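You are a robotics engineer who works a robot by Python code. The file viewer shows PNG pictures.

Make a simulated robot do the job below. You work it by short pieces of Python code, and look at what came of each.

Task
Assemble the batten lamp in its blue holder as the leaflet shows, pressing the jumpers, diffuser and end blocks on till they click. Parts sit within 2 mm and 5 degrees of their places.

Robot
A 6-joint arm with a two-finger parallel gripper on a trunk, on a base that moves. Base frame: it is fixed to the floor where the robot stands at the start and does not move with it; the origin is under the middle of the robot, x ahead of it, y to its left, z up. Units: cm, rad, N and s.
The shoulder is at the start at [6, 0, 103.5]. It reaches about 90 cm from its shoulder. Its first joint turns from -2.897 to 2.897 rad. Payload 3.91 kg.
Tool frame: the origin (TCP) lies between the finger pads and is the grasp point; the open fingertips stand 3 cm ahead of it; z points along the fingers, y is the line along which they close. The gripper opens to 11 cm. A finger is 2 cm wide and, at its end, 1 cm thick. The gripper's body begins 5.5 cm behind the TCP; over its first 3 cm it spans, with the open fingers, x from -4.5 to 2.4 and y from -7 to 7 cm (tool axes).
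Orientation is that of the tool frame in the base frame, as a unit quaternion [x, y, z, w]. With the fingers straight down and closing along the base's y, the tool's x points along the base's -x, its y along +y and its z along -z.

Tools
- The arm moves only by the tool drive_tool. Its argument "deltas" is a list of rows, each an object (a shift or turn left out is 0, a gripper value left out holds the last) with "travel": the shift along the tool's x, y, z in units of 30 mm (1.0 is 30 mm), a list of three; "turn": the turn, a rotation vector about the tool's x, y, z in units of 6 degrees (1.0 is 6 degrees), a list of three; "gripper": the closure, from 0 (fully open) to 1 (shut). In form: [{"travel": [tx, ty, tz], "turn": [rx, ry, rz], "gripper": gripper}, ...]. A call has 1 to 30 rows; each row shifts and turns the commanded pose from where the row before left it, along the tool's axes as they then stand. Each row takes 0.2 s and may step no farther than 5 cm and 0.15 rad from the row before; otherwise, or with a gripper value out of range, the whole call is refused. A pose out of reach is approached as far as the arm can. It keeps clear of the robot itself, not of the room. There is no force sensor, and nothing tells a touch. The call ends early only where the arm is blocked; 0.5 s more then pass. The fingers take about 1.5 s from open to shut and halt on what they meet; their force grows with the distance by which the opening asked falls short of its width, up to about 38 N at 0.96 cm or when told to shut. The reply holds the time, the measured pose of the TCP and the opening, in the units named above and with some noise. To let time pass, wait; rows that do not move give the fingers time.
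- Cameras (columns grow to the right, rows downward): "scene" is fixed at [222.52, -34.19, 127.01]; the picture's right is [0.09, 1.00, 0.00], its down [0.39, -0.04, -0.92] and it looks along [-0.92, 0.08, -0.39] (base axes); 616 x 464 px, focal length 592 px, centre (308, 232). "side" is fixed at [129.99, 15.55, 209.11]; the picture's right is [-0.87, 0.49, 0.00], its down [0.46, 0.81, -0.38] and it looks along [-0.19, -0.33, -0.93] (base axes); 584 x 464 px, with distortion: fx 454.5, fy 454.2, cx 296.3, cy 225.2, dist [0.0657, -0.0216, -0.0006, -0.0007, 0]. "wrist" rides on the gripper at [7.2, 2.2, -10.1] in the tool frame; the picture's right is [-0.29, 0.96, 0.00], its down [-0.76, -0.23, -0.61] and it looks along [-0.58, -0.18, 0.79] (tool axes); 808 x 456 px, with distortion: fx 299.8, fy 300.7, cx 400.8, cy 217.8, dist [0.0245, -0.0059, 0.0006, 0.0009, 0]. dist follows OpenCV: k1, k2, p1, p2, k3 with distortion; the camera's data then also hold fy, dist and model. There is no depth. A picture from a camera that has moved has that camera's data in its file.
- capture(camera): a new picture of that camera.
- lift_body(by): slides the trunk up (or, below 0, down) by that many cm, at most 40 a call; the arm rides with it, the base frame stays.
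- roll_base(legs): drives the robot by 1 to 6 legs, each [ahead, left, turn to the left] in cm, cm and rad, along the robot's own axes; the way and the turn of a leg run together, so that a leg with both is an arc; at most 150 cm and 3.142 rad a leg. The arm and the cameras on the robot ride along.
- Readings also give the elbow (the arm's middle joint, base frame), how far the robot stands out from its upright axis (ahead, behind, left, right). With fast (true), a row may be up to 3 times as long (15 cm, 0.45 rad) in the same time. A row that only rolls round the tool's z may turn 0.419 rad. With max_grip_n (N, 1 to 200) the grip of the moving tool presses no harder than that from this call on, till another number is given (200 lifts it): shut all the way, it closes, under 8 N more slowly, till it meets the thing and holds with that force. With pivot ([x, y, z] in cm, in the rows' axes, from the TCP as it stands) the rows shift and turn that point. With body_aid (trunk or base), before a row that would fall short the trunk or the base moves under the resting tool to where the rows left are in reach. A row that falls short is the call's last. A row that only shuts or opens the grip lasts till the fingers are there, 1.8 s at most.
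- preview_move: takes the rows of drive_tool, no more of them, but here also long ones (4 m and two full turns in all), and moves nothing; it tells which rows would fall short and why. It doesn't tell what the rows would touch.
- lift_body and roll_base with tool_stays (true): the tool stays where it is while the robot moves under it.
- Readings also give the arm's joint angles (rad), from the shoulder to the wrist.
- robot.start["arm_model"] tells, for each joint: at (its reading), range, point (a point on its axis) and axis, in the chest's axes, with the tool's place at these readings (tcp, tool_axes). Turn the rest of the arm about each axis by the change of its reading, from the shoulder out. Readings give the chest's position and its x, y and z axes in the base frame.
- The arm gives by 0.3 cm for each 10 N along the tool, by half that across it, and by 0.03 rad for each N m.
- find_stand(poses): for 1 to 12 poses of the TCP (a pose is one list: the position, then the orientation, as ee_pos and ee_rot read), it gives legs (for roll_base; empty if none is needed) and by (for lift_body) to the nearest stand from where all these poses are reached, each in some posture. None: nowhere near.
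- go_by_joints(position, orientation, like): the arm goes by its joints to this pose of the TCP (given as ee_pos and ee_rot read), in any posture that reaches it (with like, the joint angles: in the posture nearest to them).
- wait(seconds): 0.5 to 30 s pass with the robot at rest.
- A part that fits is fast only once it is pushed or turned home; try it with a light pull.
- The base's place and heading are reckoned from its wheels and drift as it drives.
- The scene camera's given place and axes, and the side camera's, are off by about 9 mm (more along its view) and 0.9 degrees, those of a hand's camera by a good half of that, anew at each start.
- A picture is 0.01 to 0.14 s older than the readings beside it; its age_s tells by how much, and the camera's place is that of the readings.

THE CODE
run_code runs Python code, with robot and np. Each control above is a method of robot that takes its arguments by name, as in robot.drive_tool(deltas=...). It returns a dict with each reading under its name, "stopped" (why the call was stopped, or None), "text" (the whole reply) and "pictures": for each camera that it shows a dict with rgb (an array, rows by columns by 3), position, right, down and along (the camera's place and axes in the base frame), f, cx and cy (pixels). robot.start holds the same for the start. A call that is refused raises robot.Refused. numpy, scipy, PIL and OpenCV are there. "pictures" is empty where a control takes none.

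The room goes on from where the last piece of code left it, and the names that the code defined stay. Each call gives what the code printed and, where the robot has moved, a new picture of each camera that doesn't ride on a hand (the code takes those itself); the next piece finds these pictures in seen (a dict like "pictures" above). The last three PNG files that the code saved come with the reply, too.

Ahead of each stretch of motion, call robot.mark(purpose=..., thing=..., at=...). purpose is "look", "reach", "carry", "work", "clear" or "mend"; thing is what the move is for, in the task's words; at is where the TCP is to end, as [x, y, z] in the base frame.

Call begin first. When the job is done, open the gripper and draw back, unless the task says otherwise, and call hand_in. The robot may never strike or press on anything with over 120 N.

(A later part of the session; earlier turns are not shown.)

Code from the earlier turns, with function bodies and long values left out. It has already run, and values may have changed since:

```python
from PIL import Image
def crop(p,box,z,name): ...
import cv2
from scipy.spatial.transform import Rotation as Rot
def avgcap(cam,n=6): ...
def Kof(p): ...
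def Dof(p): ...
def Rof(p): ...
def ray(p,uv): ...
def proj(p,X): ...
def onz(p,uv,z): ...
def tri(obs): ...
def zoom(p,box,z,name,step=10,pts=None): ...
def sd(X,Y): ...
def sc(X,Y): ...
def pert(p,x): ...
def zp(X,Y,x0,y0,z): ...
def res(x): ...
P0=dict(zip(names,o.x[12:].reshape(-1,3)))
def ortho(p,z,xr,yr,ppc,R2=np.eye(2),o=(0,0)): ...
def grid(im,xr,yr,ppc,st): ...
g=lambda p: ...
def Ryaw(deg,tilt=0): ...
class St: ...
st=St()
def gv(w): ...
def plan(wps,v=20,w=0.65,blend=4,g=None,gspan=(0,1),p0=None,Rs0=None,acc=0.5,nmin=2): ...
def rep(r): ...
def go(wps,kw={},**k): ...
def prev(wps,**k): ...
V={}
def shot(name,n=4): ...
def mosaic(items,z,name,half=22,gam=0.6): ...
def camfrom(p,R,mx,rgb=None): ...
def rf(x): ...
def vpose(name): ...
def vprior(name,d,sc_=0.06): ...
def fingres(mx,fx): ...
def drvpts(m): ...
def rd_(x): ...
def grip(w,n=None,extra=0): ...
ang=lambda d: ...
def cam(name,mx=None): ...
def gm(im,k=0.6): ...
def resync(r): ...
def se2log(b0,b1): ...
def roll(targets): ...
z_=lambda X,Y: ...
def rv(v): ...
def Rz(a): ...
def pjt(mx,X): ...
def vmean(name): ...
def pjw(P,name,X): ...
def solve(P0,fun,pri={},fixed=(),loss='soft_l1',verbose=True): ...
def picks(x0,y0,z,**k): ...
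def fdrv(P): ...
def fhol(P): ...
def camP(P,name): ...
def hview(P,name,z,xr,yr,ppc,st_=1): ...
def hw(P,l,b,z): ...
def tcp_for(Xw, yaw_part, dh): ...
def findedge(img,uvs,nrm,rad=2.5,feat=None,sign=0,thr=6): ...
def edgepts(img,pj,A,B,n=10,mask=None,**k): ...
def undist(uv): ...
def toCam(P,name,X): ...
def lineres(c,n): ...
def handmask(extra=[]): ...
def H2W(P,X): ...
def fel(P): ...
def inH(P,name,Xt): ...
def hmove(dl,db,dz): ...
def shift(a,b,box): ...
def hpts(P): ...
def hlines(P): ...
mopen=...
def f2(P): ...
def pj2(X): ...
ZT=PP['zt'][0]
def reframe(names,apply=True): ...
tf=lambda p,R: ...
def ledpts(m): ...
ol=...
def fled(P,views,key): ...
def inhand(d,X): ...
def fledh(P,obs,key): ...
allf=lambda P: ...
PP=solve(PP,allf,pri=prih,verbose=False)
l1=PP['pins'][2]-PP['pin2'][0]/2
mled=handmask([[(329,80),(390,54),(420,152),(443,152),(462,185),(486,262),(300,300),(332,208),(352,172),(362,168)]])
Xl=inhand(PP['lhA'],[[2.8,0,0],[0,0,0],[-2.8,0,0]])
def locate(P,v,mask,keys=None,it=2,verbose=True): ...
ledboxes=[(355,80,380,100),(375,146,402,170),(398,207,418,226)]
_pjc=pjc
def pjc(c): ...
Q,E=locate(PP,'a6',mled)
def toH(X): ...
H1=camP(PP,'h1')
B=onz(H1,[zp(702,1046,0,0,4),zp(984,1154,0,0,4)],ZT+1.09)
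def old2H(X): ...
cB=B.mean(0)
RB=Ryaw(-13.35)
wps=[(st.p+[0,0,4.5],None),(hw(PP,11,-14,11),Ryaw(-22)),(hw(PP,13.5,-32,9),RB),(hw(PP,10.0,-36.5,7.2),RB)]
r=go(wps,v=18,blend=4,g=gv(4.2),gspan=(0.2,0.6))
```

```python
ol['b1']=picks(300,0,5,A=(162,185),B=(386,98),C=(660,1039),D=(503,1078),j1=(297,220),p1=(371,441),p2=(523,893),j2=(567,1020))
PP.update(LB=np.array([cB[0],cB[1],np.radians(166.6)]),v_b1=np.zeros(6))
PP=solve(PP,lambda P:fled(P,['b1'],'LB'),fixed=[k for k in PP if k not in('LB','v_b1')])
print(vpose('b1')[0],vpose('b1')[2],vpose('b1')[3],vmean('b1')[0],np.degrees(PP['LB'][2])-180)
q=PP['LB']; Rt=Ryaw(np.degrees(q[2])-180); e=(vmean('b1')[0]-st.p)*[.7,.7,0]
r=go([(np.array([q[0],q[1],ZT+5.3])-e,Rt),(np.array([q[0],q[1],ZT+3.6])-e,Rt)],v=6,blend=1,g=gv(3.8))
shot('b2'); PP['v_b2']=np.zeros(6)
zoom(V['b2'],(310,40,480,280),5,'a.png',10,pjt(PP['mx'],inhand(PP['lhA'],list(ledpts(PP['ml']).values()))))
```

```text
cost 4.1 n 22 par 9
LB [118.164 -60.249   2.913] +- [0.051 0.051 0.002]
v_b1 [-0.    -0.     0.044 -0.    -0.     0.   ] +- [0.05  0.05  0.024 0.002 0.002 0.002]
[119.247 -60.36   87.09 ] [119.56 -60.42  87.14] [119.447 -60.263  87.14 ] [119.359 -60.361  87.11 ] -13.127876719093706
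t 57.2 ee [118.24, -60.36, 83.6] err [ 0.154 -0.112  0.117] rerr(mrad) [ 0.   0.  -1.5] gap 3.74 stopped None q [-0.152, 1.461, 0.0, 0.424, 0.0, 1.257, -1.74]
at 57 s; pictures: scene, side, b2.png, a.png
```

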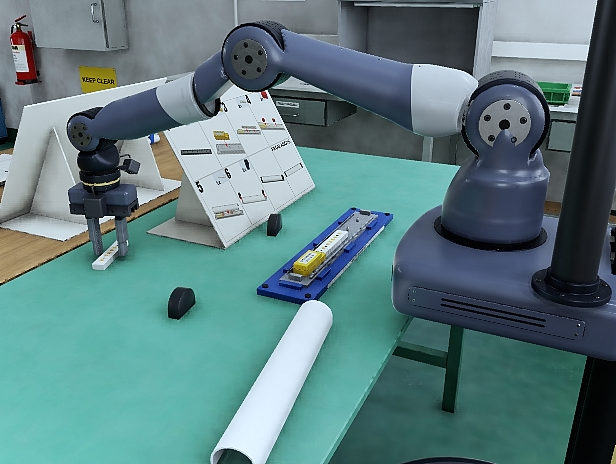

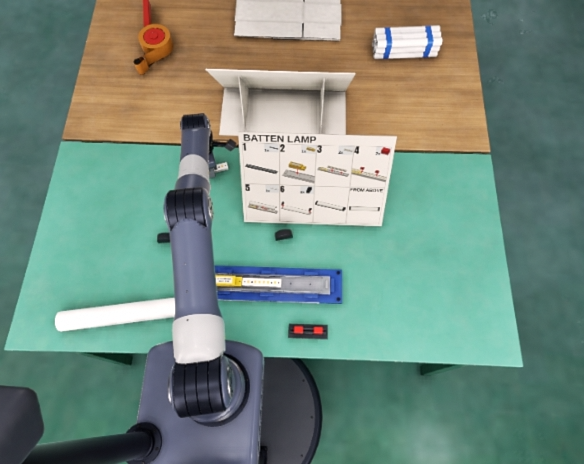

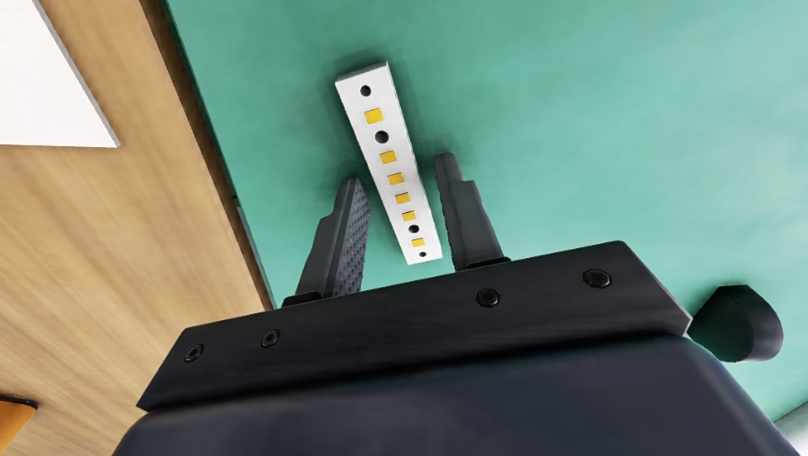

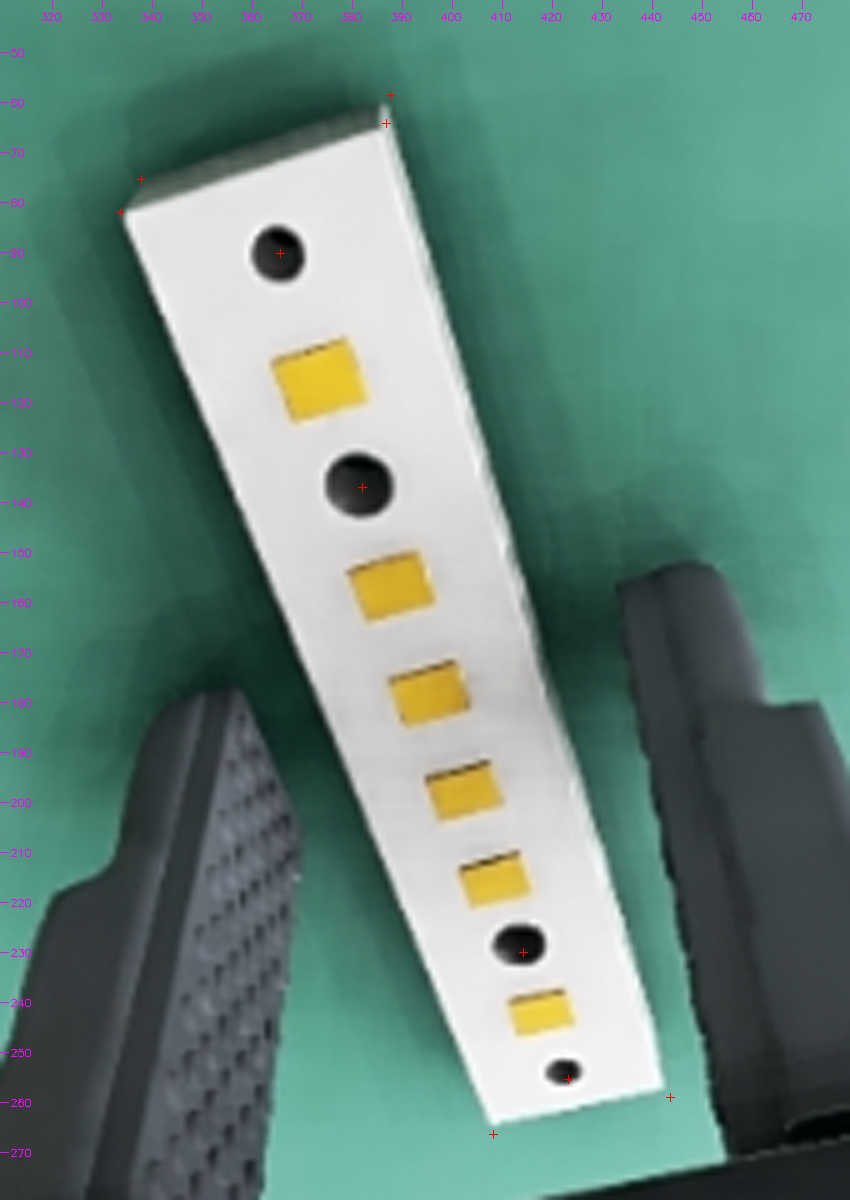

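```python
ob=picks(310,40,5,A=(123,213),B=(386,126),C=(666,1086),D=(494,1125),j1=(278,254),p1=(359,485),p2=(519,944),j2=(563,1071))
PP['lhB']=PP['lhA'].copy()
PP=solve(PP,lambda P:fledh(P,ob,'lhB'),fixed=[k for k in PP if k!='lhB'])
dz=PP['lhB'][2]-3.6
rows=[{'travel':[0,0,dz/3]},{},{'gripper':1.0}]; r=robot.drive_tool(deltas=rows,max_grip_n=25); st.g=1.0; st.p=st.p+st.R.apply([0,0,dz]); rep(r)
shot('b3'); print([shift('a3','b3',b) for b in ledboxes])
zoom(V['b3'],(320,50,460,275),5.5,'a.png',10)
```

```text
cost 5.7 n 18 par 6
lhB [-0.076 -0.047  3.785  0.001 -0.    -0.002] +- [0.014 0.009 0.029 0.004 0.003 0.002]
t 58.7 ee [118.26, -60.3, 83.48] err [ 0.174 -0.052  0.181] rerr(mrad) [ 0.   0.  -1.5] gap 2.1 stopped None q [-0.152, 1.466, 0.0, 0.422, 0.0, 1.253, -1.74]
[(array([0.54, 3.58]), 0.958), (array([1.23, 2.38]), 0.899), (array([0.84, 1.95]), 0.958)]
at 59 s; pictures: scene, side, b3.png, a.png
```

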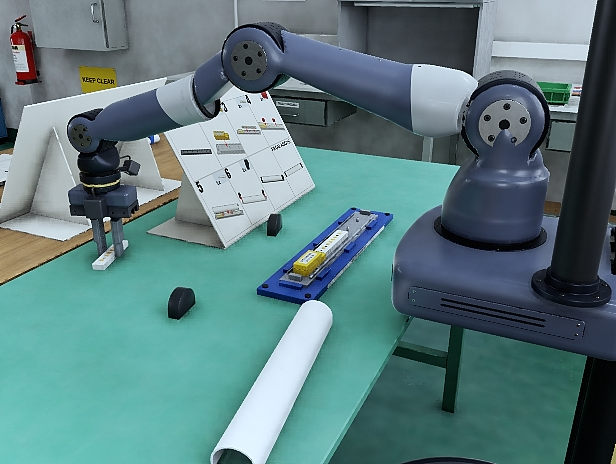

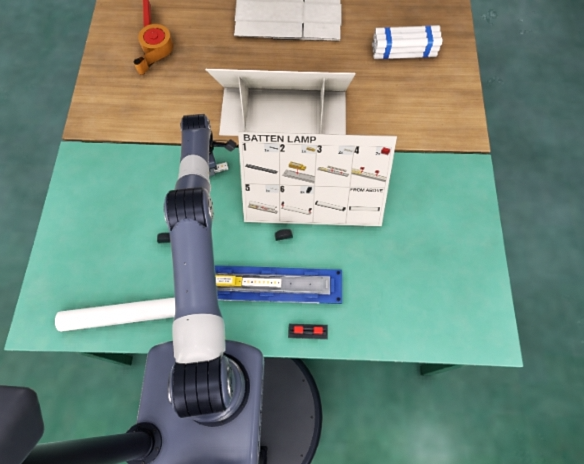

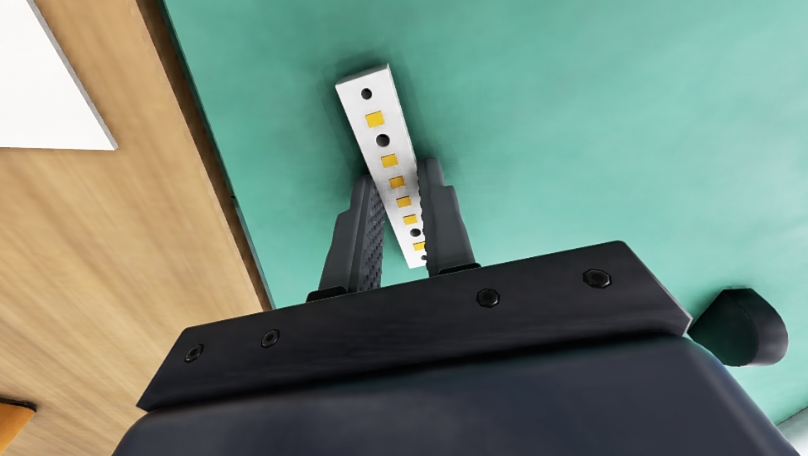

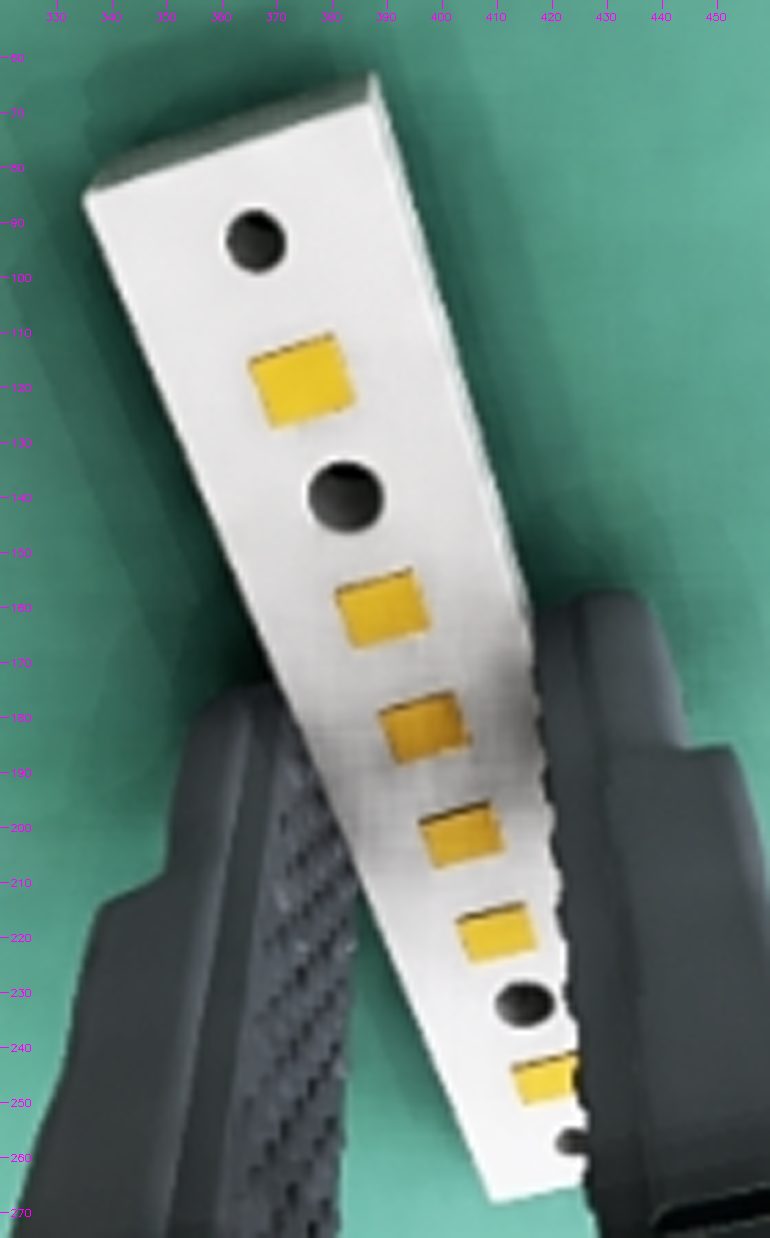

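```python
ob=picks(320,50,5.5,A=(81,197),B=(372,100),D=(495,1204),j1=(256,241),p1=(346,497),p2=(525,1004),j2=(573,1142))
PP=solve(PP,lambda P:fledh(P,ob,'lhB'),fixed=[k for k in PP if k!='lhB'])
l2=l1-PP['pin2'][1]
pL,Rt=tcp_for(hw(PP,l2,0,PP['hz'][0]),PP['H'][2]+np.pi,PP['lhB']); print(pL)
robot.mark(purpose='carry',thing='LED board',at=pL.tolist())
r=go([(st.p+[0,0,2.5],None),(hw(PP,12.5,-31,8.5),None),(hw(PP,8,-16,10.5),Ryaw(-22)),(pL+hmove(3,-1,6),Rt),(pL+[0,0,3.6],Rt),(pL+[0,0,1.7],Rt)],v=18,blend=4)
shot('b4'); print([shift('b3','b4',b) for b in ledboxes])
Q,E=locate(PP,'b4',mled)
Xl=inhand(PP['lhB'],[[2.8,0,0],[0,0,0],[-2.8,0,0]]); print(inH(Q,'b4',Xl),l2,Q['v_b4'])
zoom(V['b4'],(270,0,520,290),4,'a.png',10,np.vstack(list(E.values())))
```

```text
cost 2.1 n 16 par 6
lhB [-0.141 -0.003  3.521  0.     0.001  0.002] +- [0.015 0.01  0.029 0.004 0.003 0.002]
[112.206 -13.122  85.231]
t 63.8 ee [112.28, -13.27, 87.05] err [ 0.074 -0.148  0.119] rerr(mrad) [ 2.8 -4.9  6.3] gap 2.1 stopped None q [0.588, 0.763, 0.0, 1.923, -0.002, 0.459, -2.159]
[(array([ 0.05, -0.2 ]), 0.992), (array([ 0.1 , -0.16]), 0.924), (array([-0.03,  0.01]), 0.983)]
b4 cF:14,0.03,0.14 cB:16,-0.10,0.06 pF:26,0.01,0.12 pB:19,0.07,0.16 gFR:5,0.00,0.13 gBR:5,0.01,0.13
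[[-23.322  -0.005   3.55 ]
 [-20.522   0.01    3.561]
 [-17.722   0.024   3.572]] -20.656138077508526 [ 0.08  -0.01   0.012  0.001 -0.001  0.001]
at 64 s; pictures: scene, side, b4.png, a.png
```

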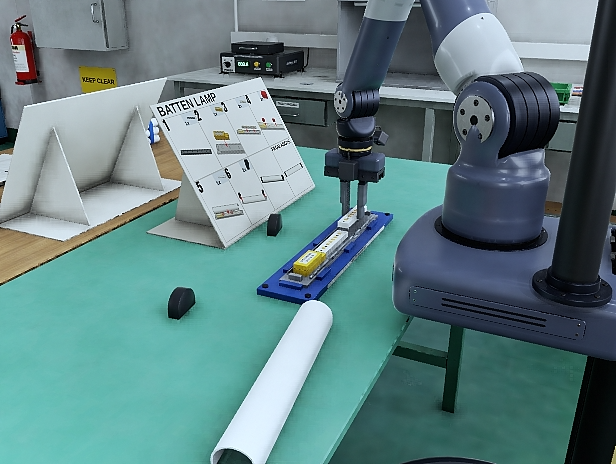

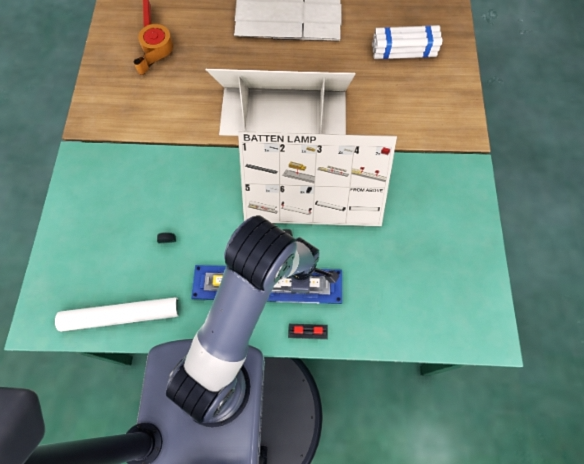

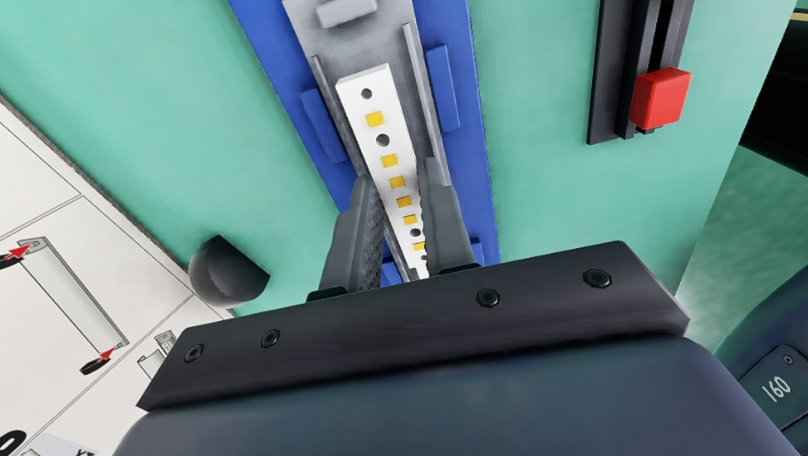

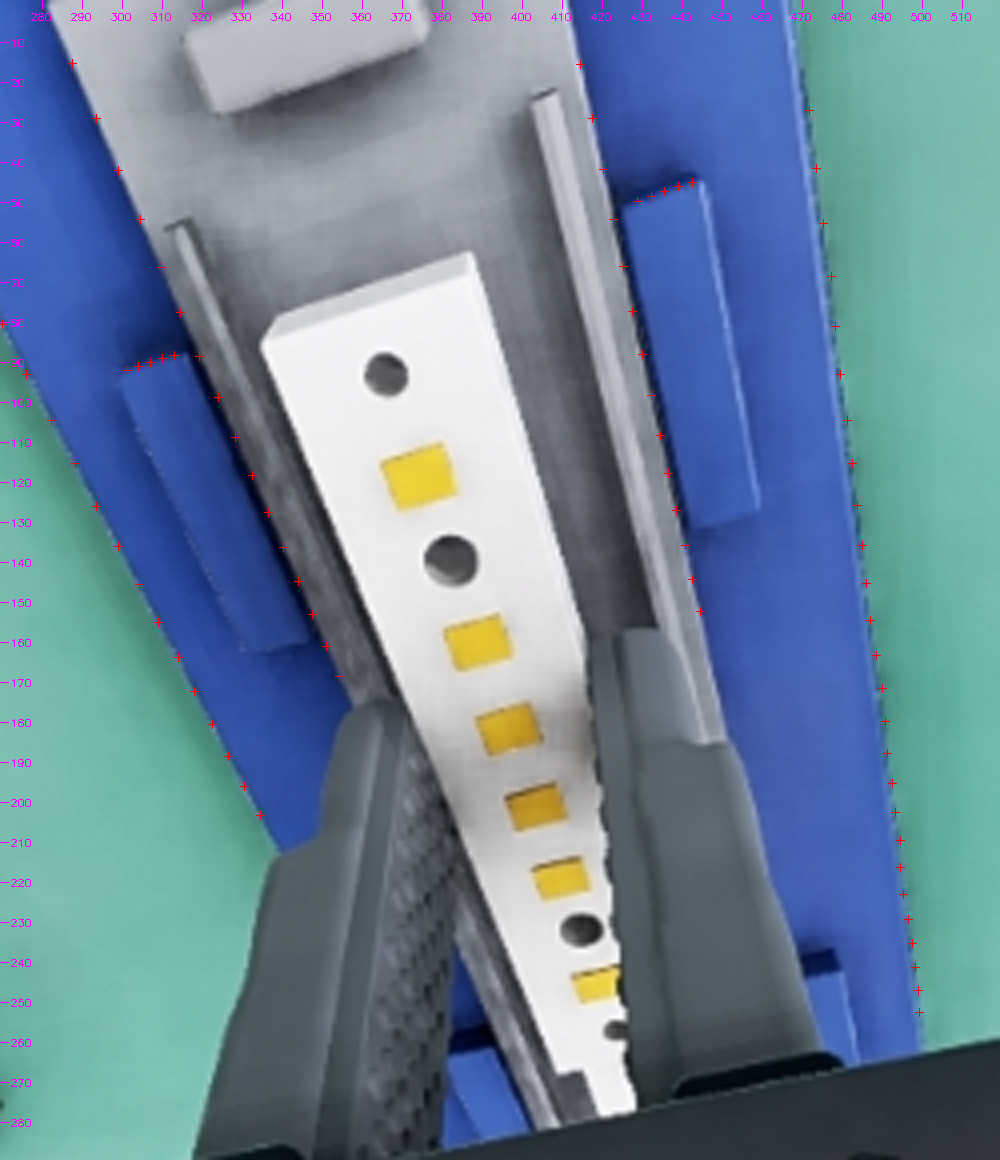

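```python
c=inH(Q,'b4',Xl); dl=l2-c[1,0]-0.01; db=-c[1,1]; dz=PP['hz'][0]-c[1,2]; dy=-(c[2,1]-c[0,1])/5.6; print(dl,db,dz,dy)
p0=st.p.copy(); Rt=Rot.from_euler('z',dy)*st.R
r=go([(p0+hmove(dl,db,dz+1.2),Rt)],v=2.5,acc=0.2)
shot('b5'); print([shift('b4','b5',b) for b in ledboxes])
Q,E=locate(PP,'b5',mled); c=inH(Q,'b5',Xl); print(c)
if abs(c[1,0]-l2)<0.08 and abs(c[1,1])<0.08:
    dl=l2-c[1,0]-0.01; db=-c[1,1]; dz=PP['hz'][0]-c[1,2]; p0=st.p.copy()
    r=go([(p0+hmove(dl,db,-.15),None),(p0+hmove(dl,db,dz),None)],v=2,blend=0.1,acc=0.3)
    shot('b6'); print([shift('b4','b6',b) for b in ledboxes])
    Q,E=locate(PP,'b6',mled); print(inH(Q,'b6',Xl))
    zoom(V['b6'],(290,40,500,290),4.5,'a.png',10)
```

```text
-0.14402129545512055 -0.009825547358853614 -1.7409506735786369 -0.005157940014496646
t 64.9 ee [112.12, -13.06, 86.27] err [ 0.042 -0.005 -0.12 ] rerr(mrad) [-7.4 -4.1  5.2] gap 2.1 stopped None q [0.599, 0.782, 0.0, 1.922, 0.016, 0.438, -2.176]
[(array([-0.01, -0.05]), 0.997), (array([0.02, 0.03]), 0.997), (array([0.01, 0.04]), 0.994)]
b5 cF:14,0.03,0.16 cB:15,-0.09,0.08 pF:26,-0.00,0.07 pB:18,0.05,0.12 gFR:5,0.08,0.11 gBR:5,0.09,0.11
[[-23.52    0.043   2.906]
 [-20.72    0.034   2.925]
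 [-17.92    0.025   2.943]]
t 66.2 ee [112.08, -13.2, 85.34] err [-0.027 -0.088  0.055] rerr(mrad) [-7.4 -4.1  5.2] gap 2.1 stopped None q [0.597, 0.812, 0.0, 1.916, 0.016, 0.414, -2.173]
[(array([ 0.02, -0.1 ]), 0.989), (array([-0.03,  0.05]), 0.997), (array([-0.02,  0.01]), 0.996)]
b6 cF:13,0.08,0.18 cB:15,-0.06,0.07 pF:22,-0.04,0.20 pB:18,0.03,0.09 gFR:5,0.07,0.13 gBR:5,0.07,0.07
[[-23.458   0.021   1.905]
 [-20.658   0.009   1.923]
 [-17.858  -0.002   1.941]]
at 66 s; pictures: scene, side, b5.png, b6.png, a.png
```

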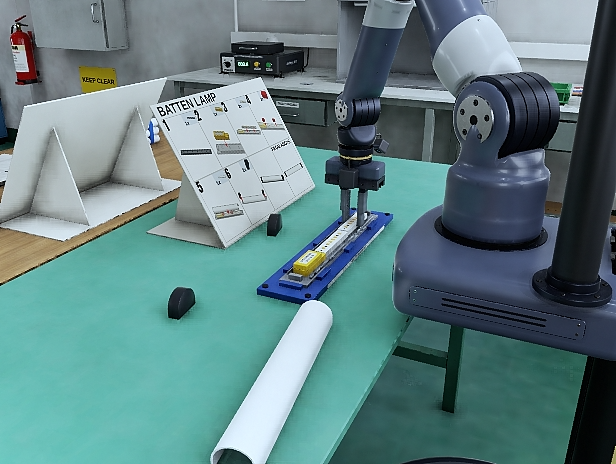

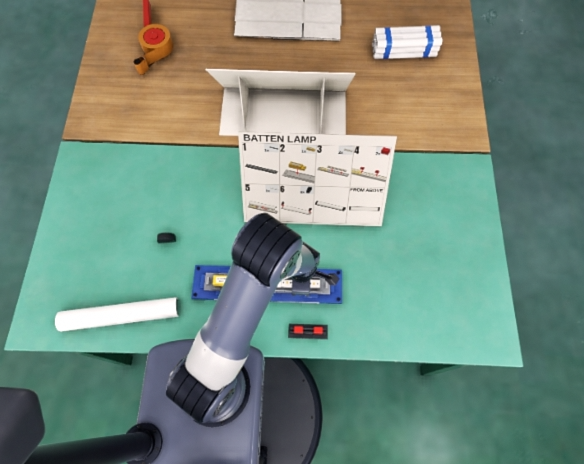

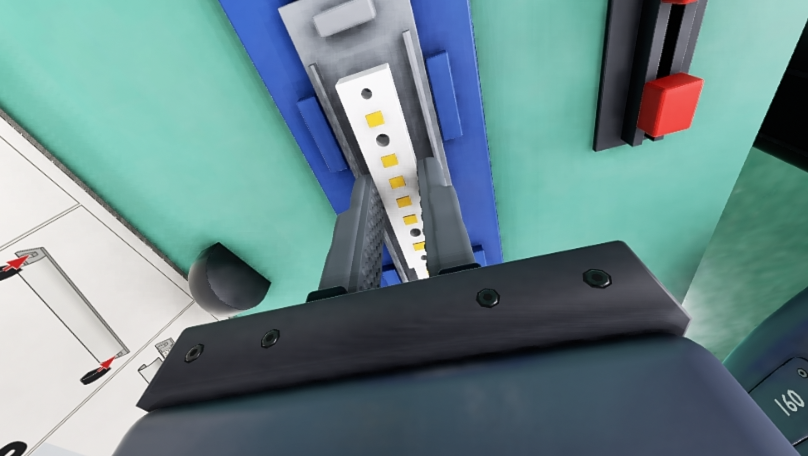

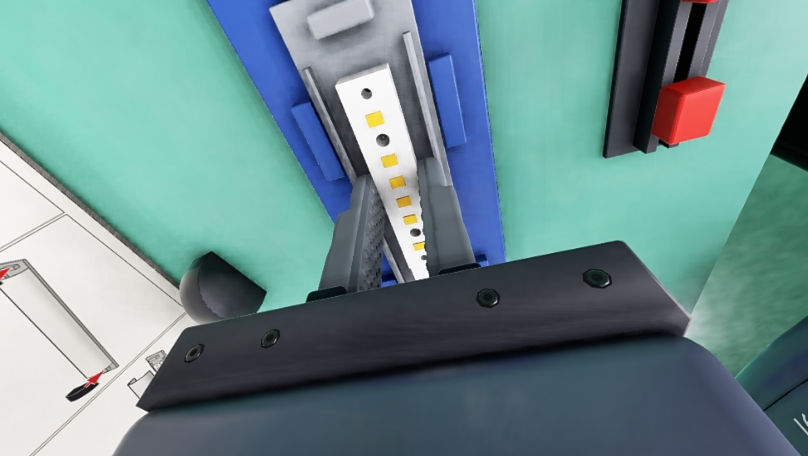

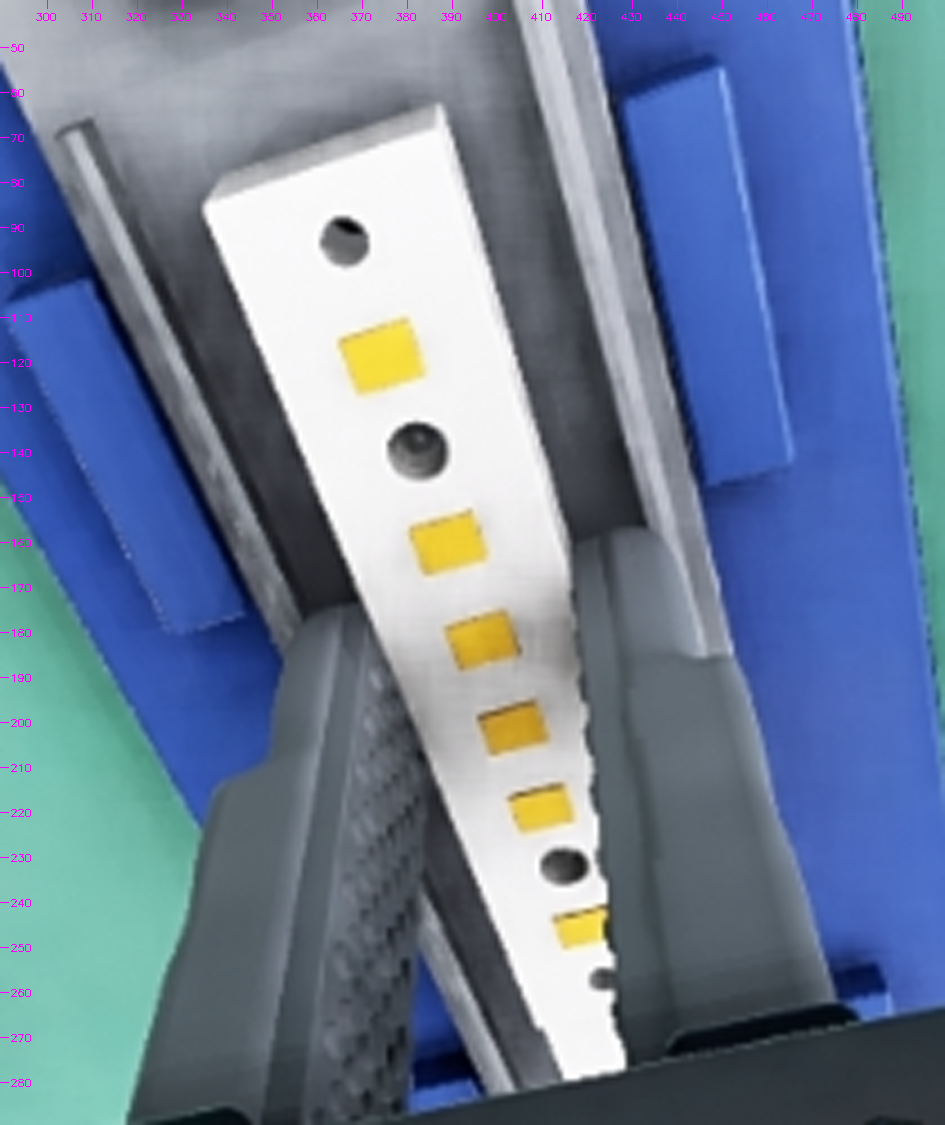

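```python
PP['v_b4']=locate(PP,'b4',mled,verbose=False)[0]['v_b4']; PP['v_b5']=locate(PP,'b5',mled,verbose=False)[0]['v_b5']; PP['v_b6']=Q['v_b6']
robot.mark(purpose='clear',thing='LED board',at=(st.p+[0,0,4]).tolist())
st.g=gv(3.4); r=robot.drive_tool(deltas=[{'gripper':st.g,'travel':[0,0,-0.03]},{'travel':[0,0,-0.03]}]); st.p=st.p+st.R.apply([0,0,-0.18]); rep(r)
shot('b7')
zoom(V['b7'],(290,40,500,290),4.5,'a.png',10)
Image.fromarray(np.hstack([zoom(gm(V['b4']['rgb'],.8),(580,40,710,160),7,'tmp.jpg',10),zoom(gm(V['b6']['rgb'],.8),(600,50,735,170),7,'tmp.jpg',10)])).save('b.png')
zoom(gm(V['k1']['rgb'],.8),(530,0,620,125),9,'c.png',10)
```

```text
t 67.1 ee [112.0, -13.21, 85.36] err [-0.107 -0.098 -0.105] rerr(mrad) [-5.5 -4.7  5.2] gap 3.38 stopped None q [0.597, 0.808, 0.0, 1.915, 0.014, 0.419, -2.173]
at 67 s; pictures: scene, side, a.png, b.png, c.png
```

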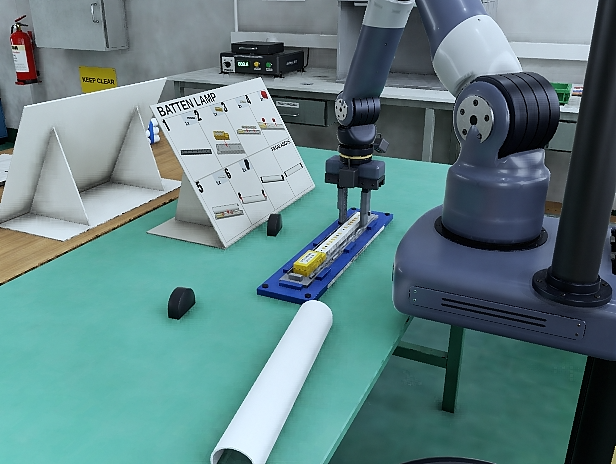

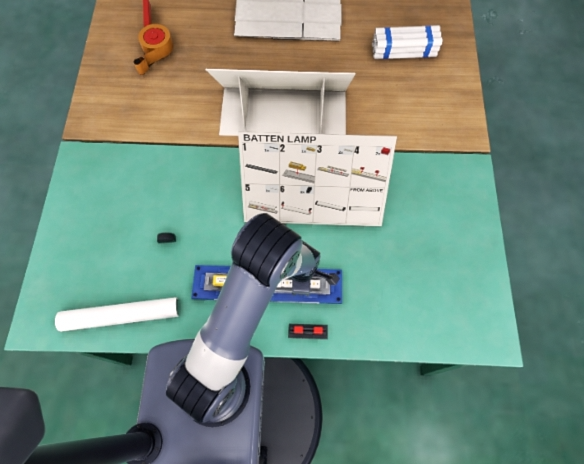

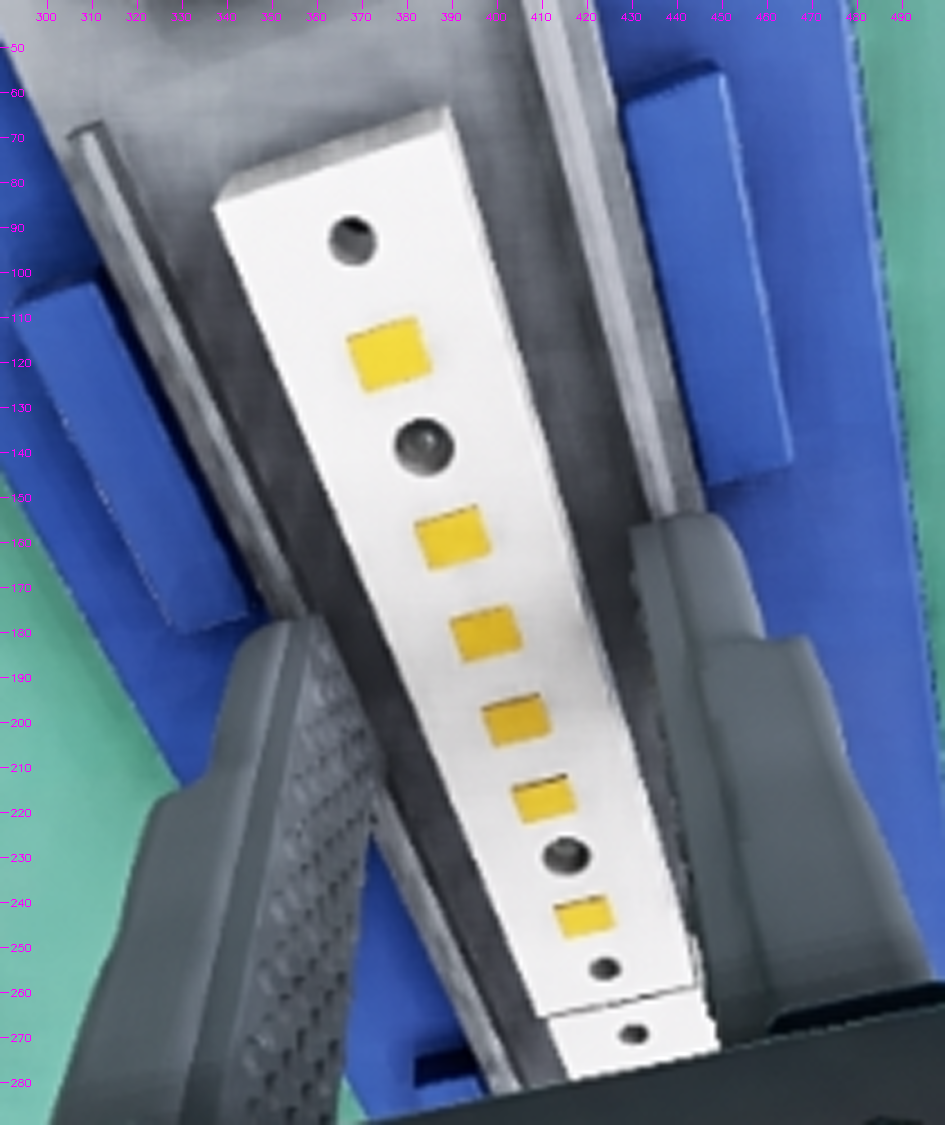

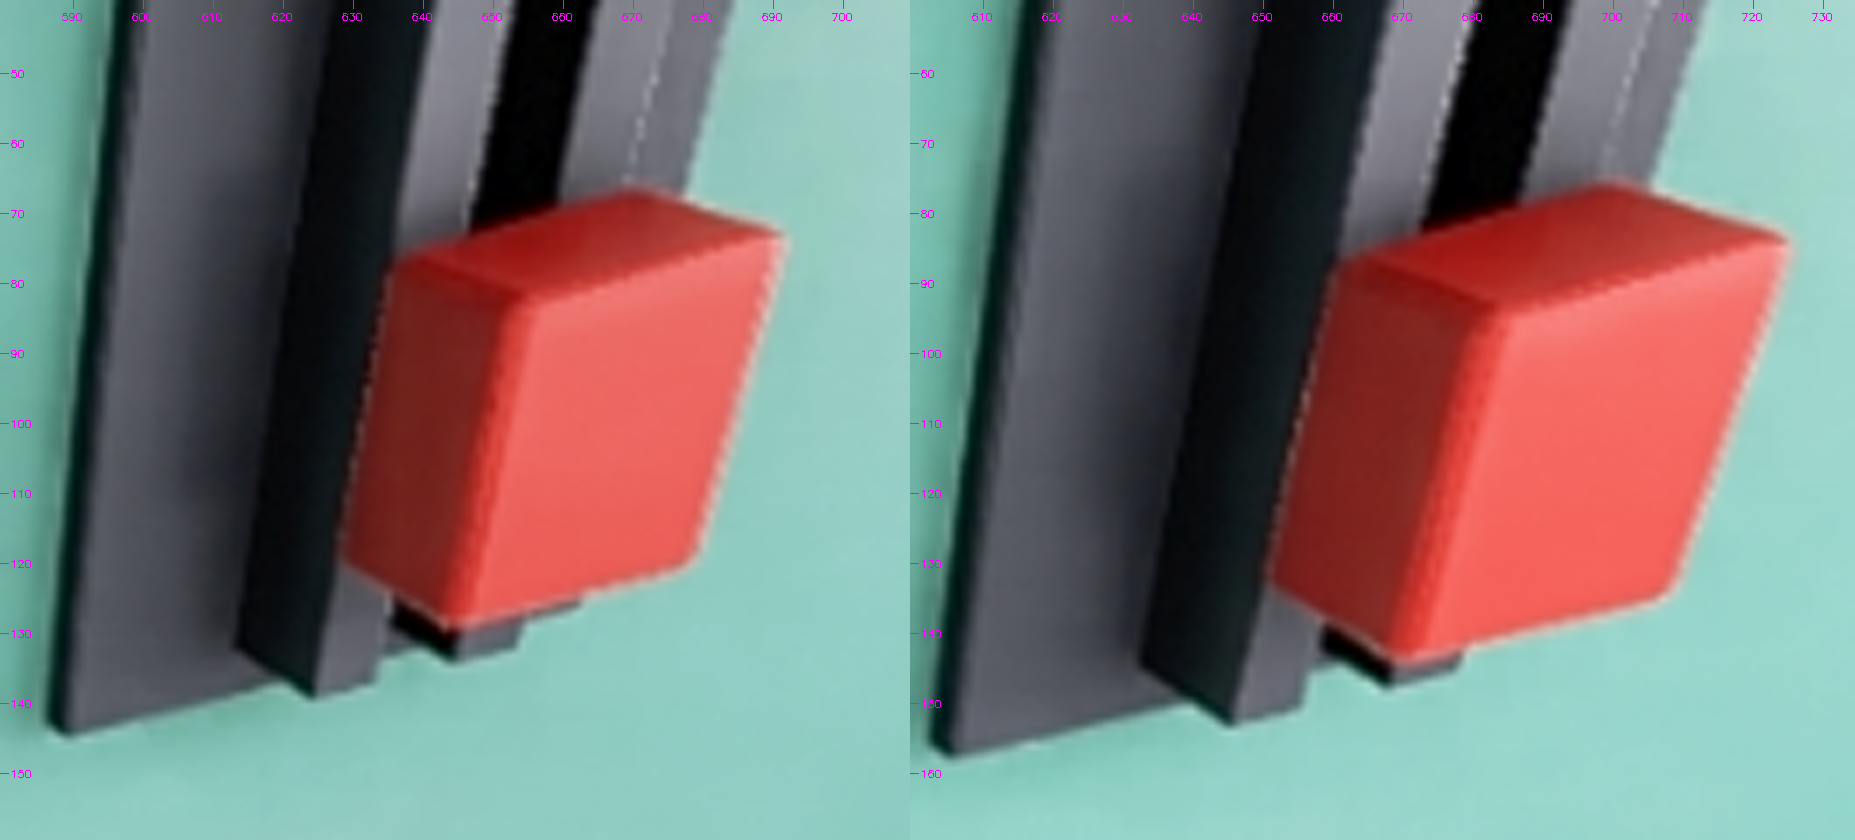

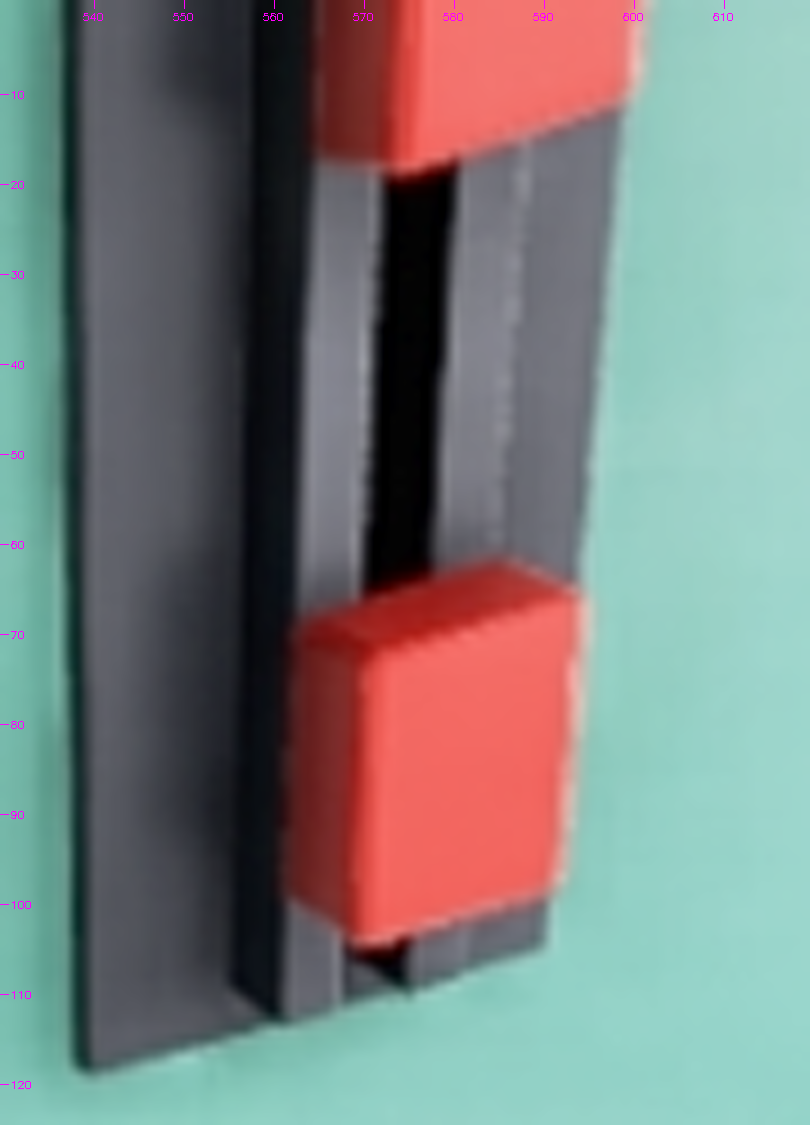

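```python
from scipy.spatial import ConvexHull
i_=np.arange(120)+.5; ph=np.arccos(1-2*i_/120); th=np.pi*(1+5**.5)*i_; SPH=np.c_[np.cos(th)*np.sin(ph),np.sin(th)*np.sin(ph),np.cos(ph)]
SPH=np.vstack([SPH,np.eye(3),-np.eye(3)])
def rbox(L,W,H,r): return np.sign(SPH+1e-9)*[L/2-r,W/2-r,H/2-r]+SPH*r+[0,0,H/2]
CORN=np.array([[a,b,c] for a in(-1,1) for b in(-1,1) for c in(-1,1)],float)
def rbox(L,W,H,r): return (CORN[:,None]*[L/2-r,W/2-r,H/2-r]+SPH[None]*r).reshape(-1,3)+[0,0,H/2]
def hulld(uv,pts):
    eq=ConvexHull(uv).equations; return (pts@eq[:,:2].T+eq[:,2]).max(1)
def contour(img,box,feat,lev,seed=None,step=6):
    x0,y0,x1,y1=box; z=4; f=cv2.resize(feat(img[y0:y1,x0:x1].astype('f4')),None,fx=z,fy=z,interpolation=cv2.INTER_LINEAR)
    cs,_=cv2.findContours((f>lev).astype('u1'),cv2.RETR_EXTERNAL,cv2.CHAIN_APPROX_NONE)
    c=max(cs,key=cv2.contourArea) if seed is None else max(cs,key=lambda c:cv2.pointPolygonTest(c,((seed[0]-x0)*z,(seed[1]-y0)*z),True))
    c=(c[::step,0]+.5)/z-.5+[x0,y0]
    return c[(c[:,0]>x0+1)&(c[:,1]>y0+1)&(c[:,0]<x1-2)&(c[:,1]<y1-2)]
redf=lambda a:(a[...,0]-np.maximum(a[...,1],a[...,2]))/(a[...,0]+60)
oj={'k1':contour(V['k1']['rgb'],(550,45,610,120),redf,0.22),'b4':contour(V['b4']['rgb'],(615,55,705,140),redf,0.22),'b6':contour(V['b6']['rgb'],(640,65,740,155),redf,0.22)}
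oj2={'k1':contour(V['k1']['rgb'],(550,0,615,35),redf,0.22),'b6':contour(V['b6']['rgb'],(660,0,745,20),redf,0.22)}
def fj(P,obs,key):
    q=P[key]; X=H2W(P,rbox(*P['mj'])@Rz(q[2]).T+[q[0],q[1],P['zj'][0]])
    return [hulld(pjw(P,v,X),c)/0.6 for v,c in obs.items()]
PP.update(mj=np.array([2.6,1.8,1.4,.12]),zj=np.array([1.5]),J1=np.array([-20.45,13,0]),J2=np.array([-25.8,13,0]))
PP=solve(PP,lambda P:fj(P,oj,'J1')+fj(P,oj2,'J2')+[(P['J1'][2]-P['J2'][2])/0.02],fixed=[k for k in PP if k not in('mj','zj','J1','J2')])
print([ (r_*.6).std().round(2) for r_ in fj(PP,oj,'J1')])
```

```text
cost 75.1 n 420 par 11
mj [2.364 1.602 1.483 0.24 ] +- [0.015 0.016 0.016 0.022]
zj [1.583] +- [0.022]
J1 [-20.534  12.931   0.007] +- [0.011 0.014 0.004]
J2 [-25.917  12.911   0.018] +- [0.007 0.014 0.012]
[np.float64(0.41), np.float64(0.34), np.float64(0.33)]
at 67 s; pictures: none, as the robot has not moved
```

```python
yH=np.degrees(PP['H'][2]); RH=Ryaw(yH)
q=PP['J1']; pJ=hw(PP,q[0],q[1],PP['zj'][0]+3.35); RJ=Ryaw(yH+np.degrees(q[2]))
wps=[(st.p+[0,0,3.6],None),(pJ+hmove(0,-2,4),RJ),(pJ+[0,0,2.2],RJ)]
prev(wps+[(pJ,RJ)])
robot.mark(purpose='reach',thing='jumper',at=pJ.tolist())
r=go(wps,v=14,blend=2.5,g=gv(3.4))
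shot('j1'); PP['v_j1']=np.zeros(6)
X=H2W(PP,(CORN*PP['mj'][:3]/2+[0,0,PP['mj'][2]/2])@Rz(q[2]).T+[q[0],q[1],PP['zj'][0]])
zoom(gm(V['j1']['rgb'],.8),(310,0,480,240),5,'a.png',10,pjw(PP,'j1',X))
```

```text
8 every row is in reach
t 69.5 ee [119.37, -2.24, 87.09] err [0.152 0.019 0.067] rerr(mrad) [ 0.8 -4.4  4.9] gap 3.38 stopped None q [0.871, 0.674, 0.0, 2.234, 0.0, 0.237, -2.45]
at 70 s; pictures: scene, side, j1.png, a.png
```

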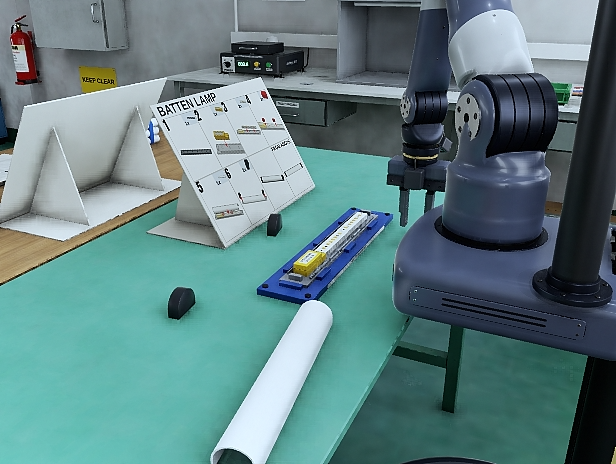

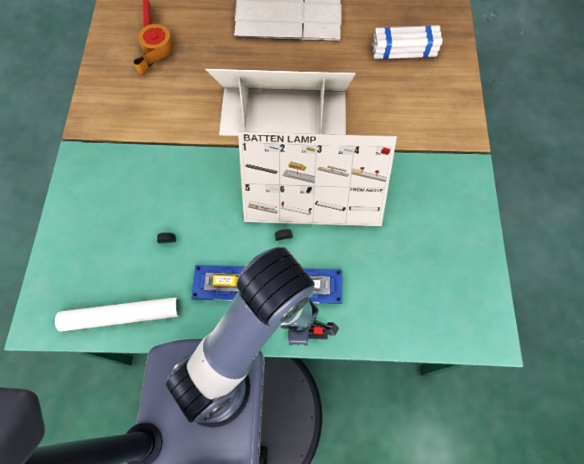

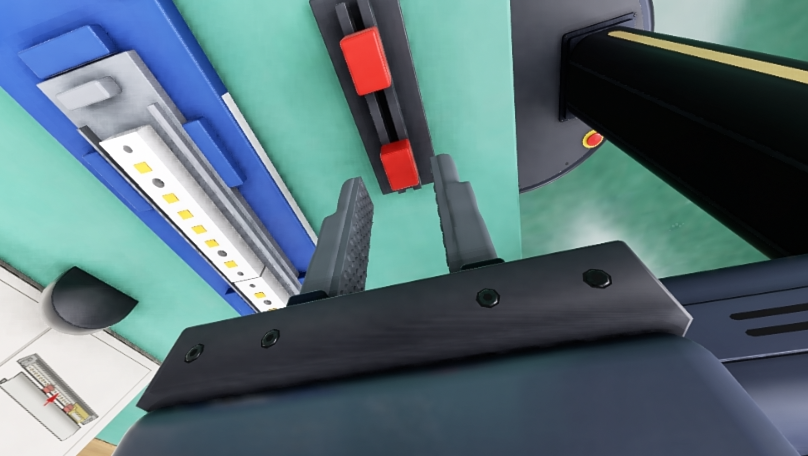

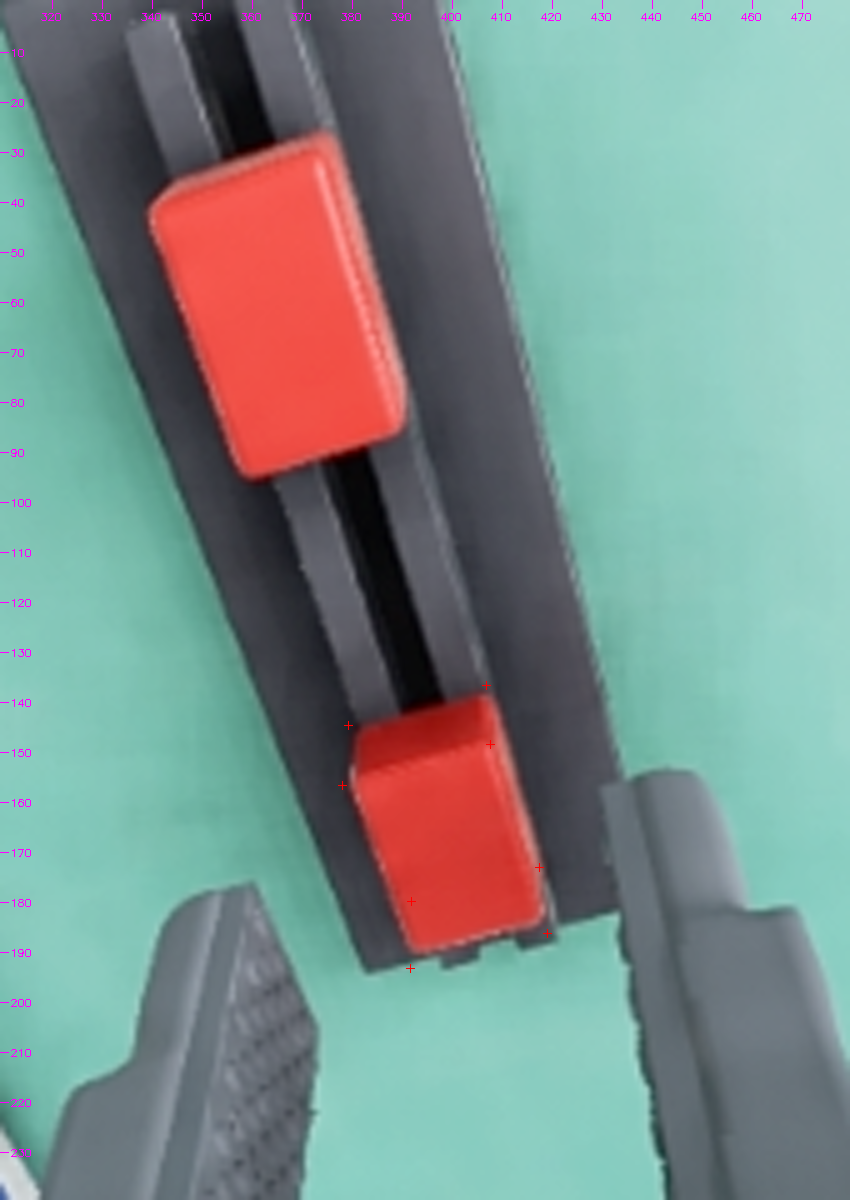

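```python
oj['j1']=contour(V['j1']['rgb'],(370,128,430,200),redf,0.22); oj2['j1']=contour(V['j1']['rgb'],(330,15,400,105),redf,0.22)
PP['v_j1']=locate(PP,'j1',mopen,keys=['cF','pF','gFR'])[0]['v_j1']; print(PP['v_j1'])
vj=PP['v_j1'].copy()
PP=solve(PP,lambda P:fj(P,oj,'J1')+fj(P,oj2,'J2')+[(P['J1'][2]-P['J2'][2])/0.02],pri={'v_j1':(vj,np.array([.05,.05,.05,.002,.002,.002]))},fixed=[k for k in PP if k not in('mj','zj','J1','J2','v_j1')])
print([ (r_*.6).std().round(2) for r_ in fj(PP,oj,'J1')+fj(PP,oj2,'J2')])
def actual(P,v):
    p,R=vmean(v); d=P['v_'+v]; return p+d[:3],rv(d[3:])@R
pa,Ra=actual(PP,'j1'); e=pa-st.p; print(e)
q=PP['J1']; pJ=hw(PP,q[0],q[1],PP['zj'][0]+3.35); RJ=Ryaw(yH+np.degrees(q[2]))
r=go([(pJ-e*0.8,RJ)],v=5,acc=0.3)
shot('j2'); PP['v_j2']=np.zeros(6)
zoom(gm(V['j2']['rgb'],.8),(330,90,480,240),7,'a.png',10,pjt(PP['mx'],(CORN*PP['mj'][:3]/2)+[0,0,3.35-PP['mj'][2]/2]))
```

```text
j1 cF:28,-0.03,0.36 pF:21,0.12,0.41 gFR:5,-0.00,0.08
[ 0.125  0.185  0.341 -0.     0.    -0.003]
cost 154.5 n 644 par 17
mj [2.394 1.657 1.479 0.282] +- [0.011 0.011 0.013 0.015]
zj [1.594] +- [0.021]
J1 [-20.539  12.925   0.008] +- [0.01  0.013 0.003]
J2 [-25.91   12.937  -0.005] +- [0.006 0.013 0.005]
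v_j1 [-0.     0.029  0.013 -0.013 -0.    -0.002] +- [0.014 0.035 0.028 0.007 0.002 0.002]
[np.float64(0.44), np.float64(0.38), np.float64(0.37), np.float64(0.3), np.float64(0.42), np.float64(0.46), np.float64(0.33)]
[0.021 0.023 0.033]
t 70.6 ee [119.12, -2.34, 84.74] err [-0.074 -0.061 -0.068] rerr(mrad) [ 0.9 -4.4  4.3] gap 3.38 stopped None q [0.869, 0.763, 0.0, 2.222, 0.0, 0.161, -2.449]
at 71 s; pictures: scene, side, j2.png, a.png
```

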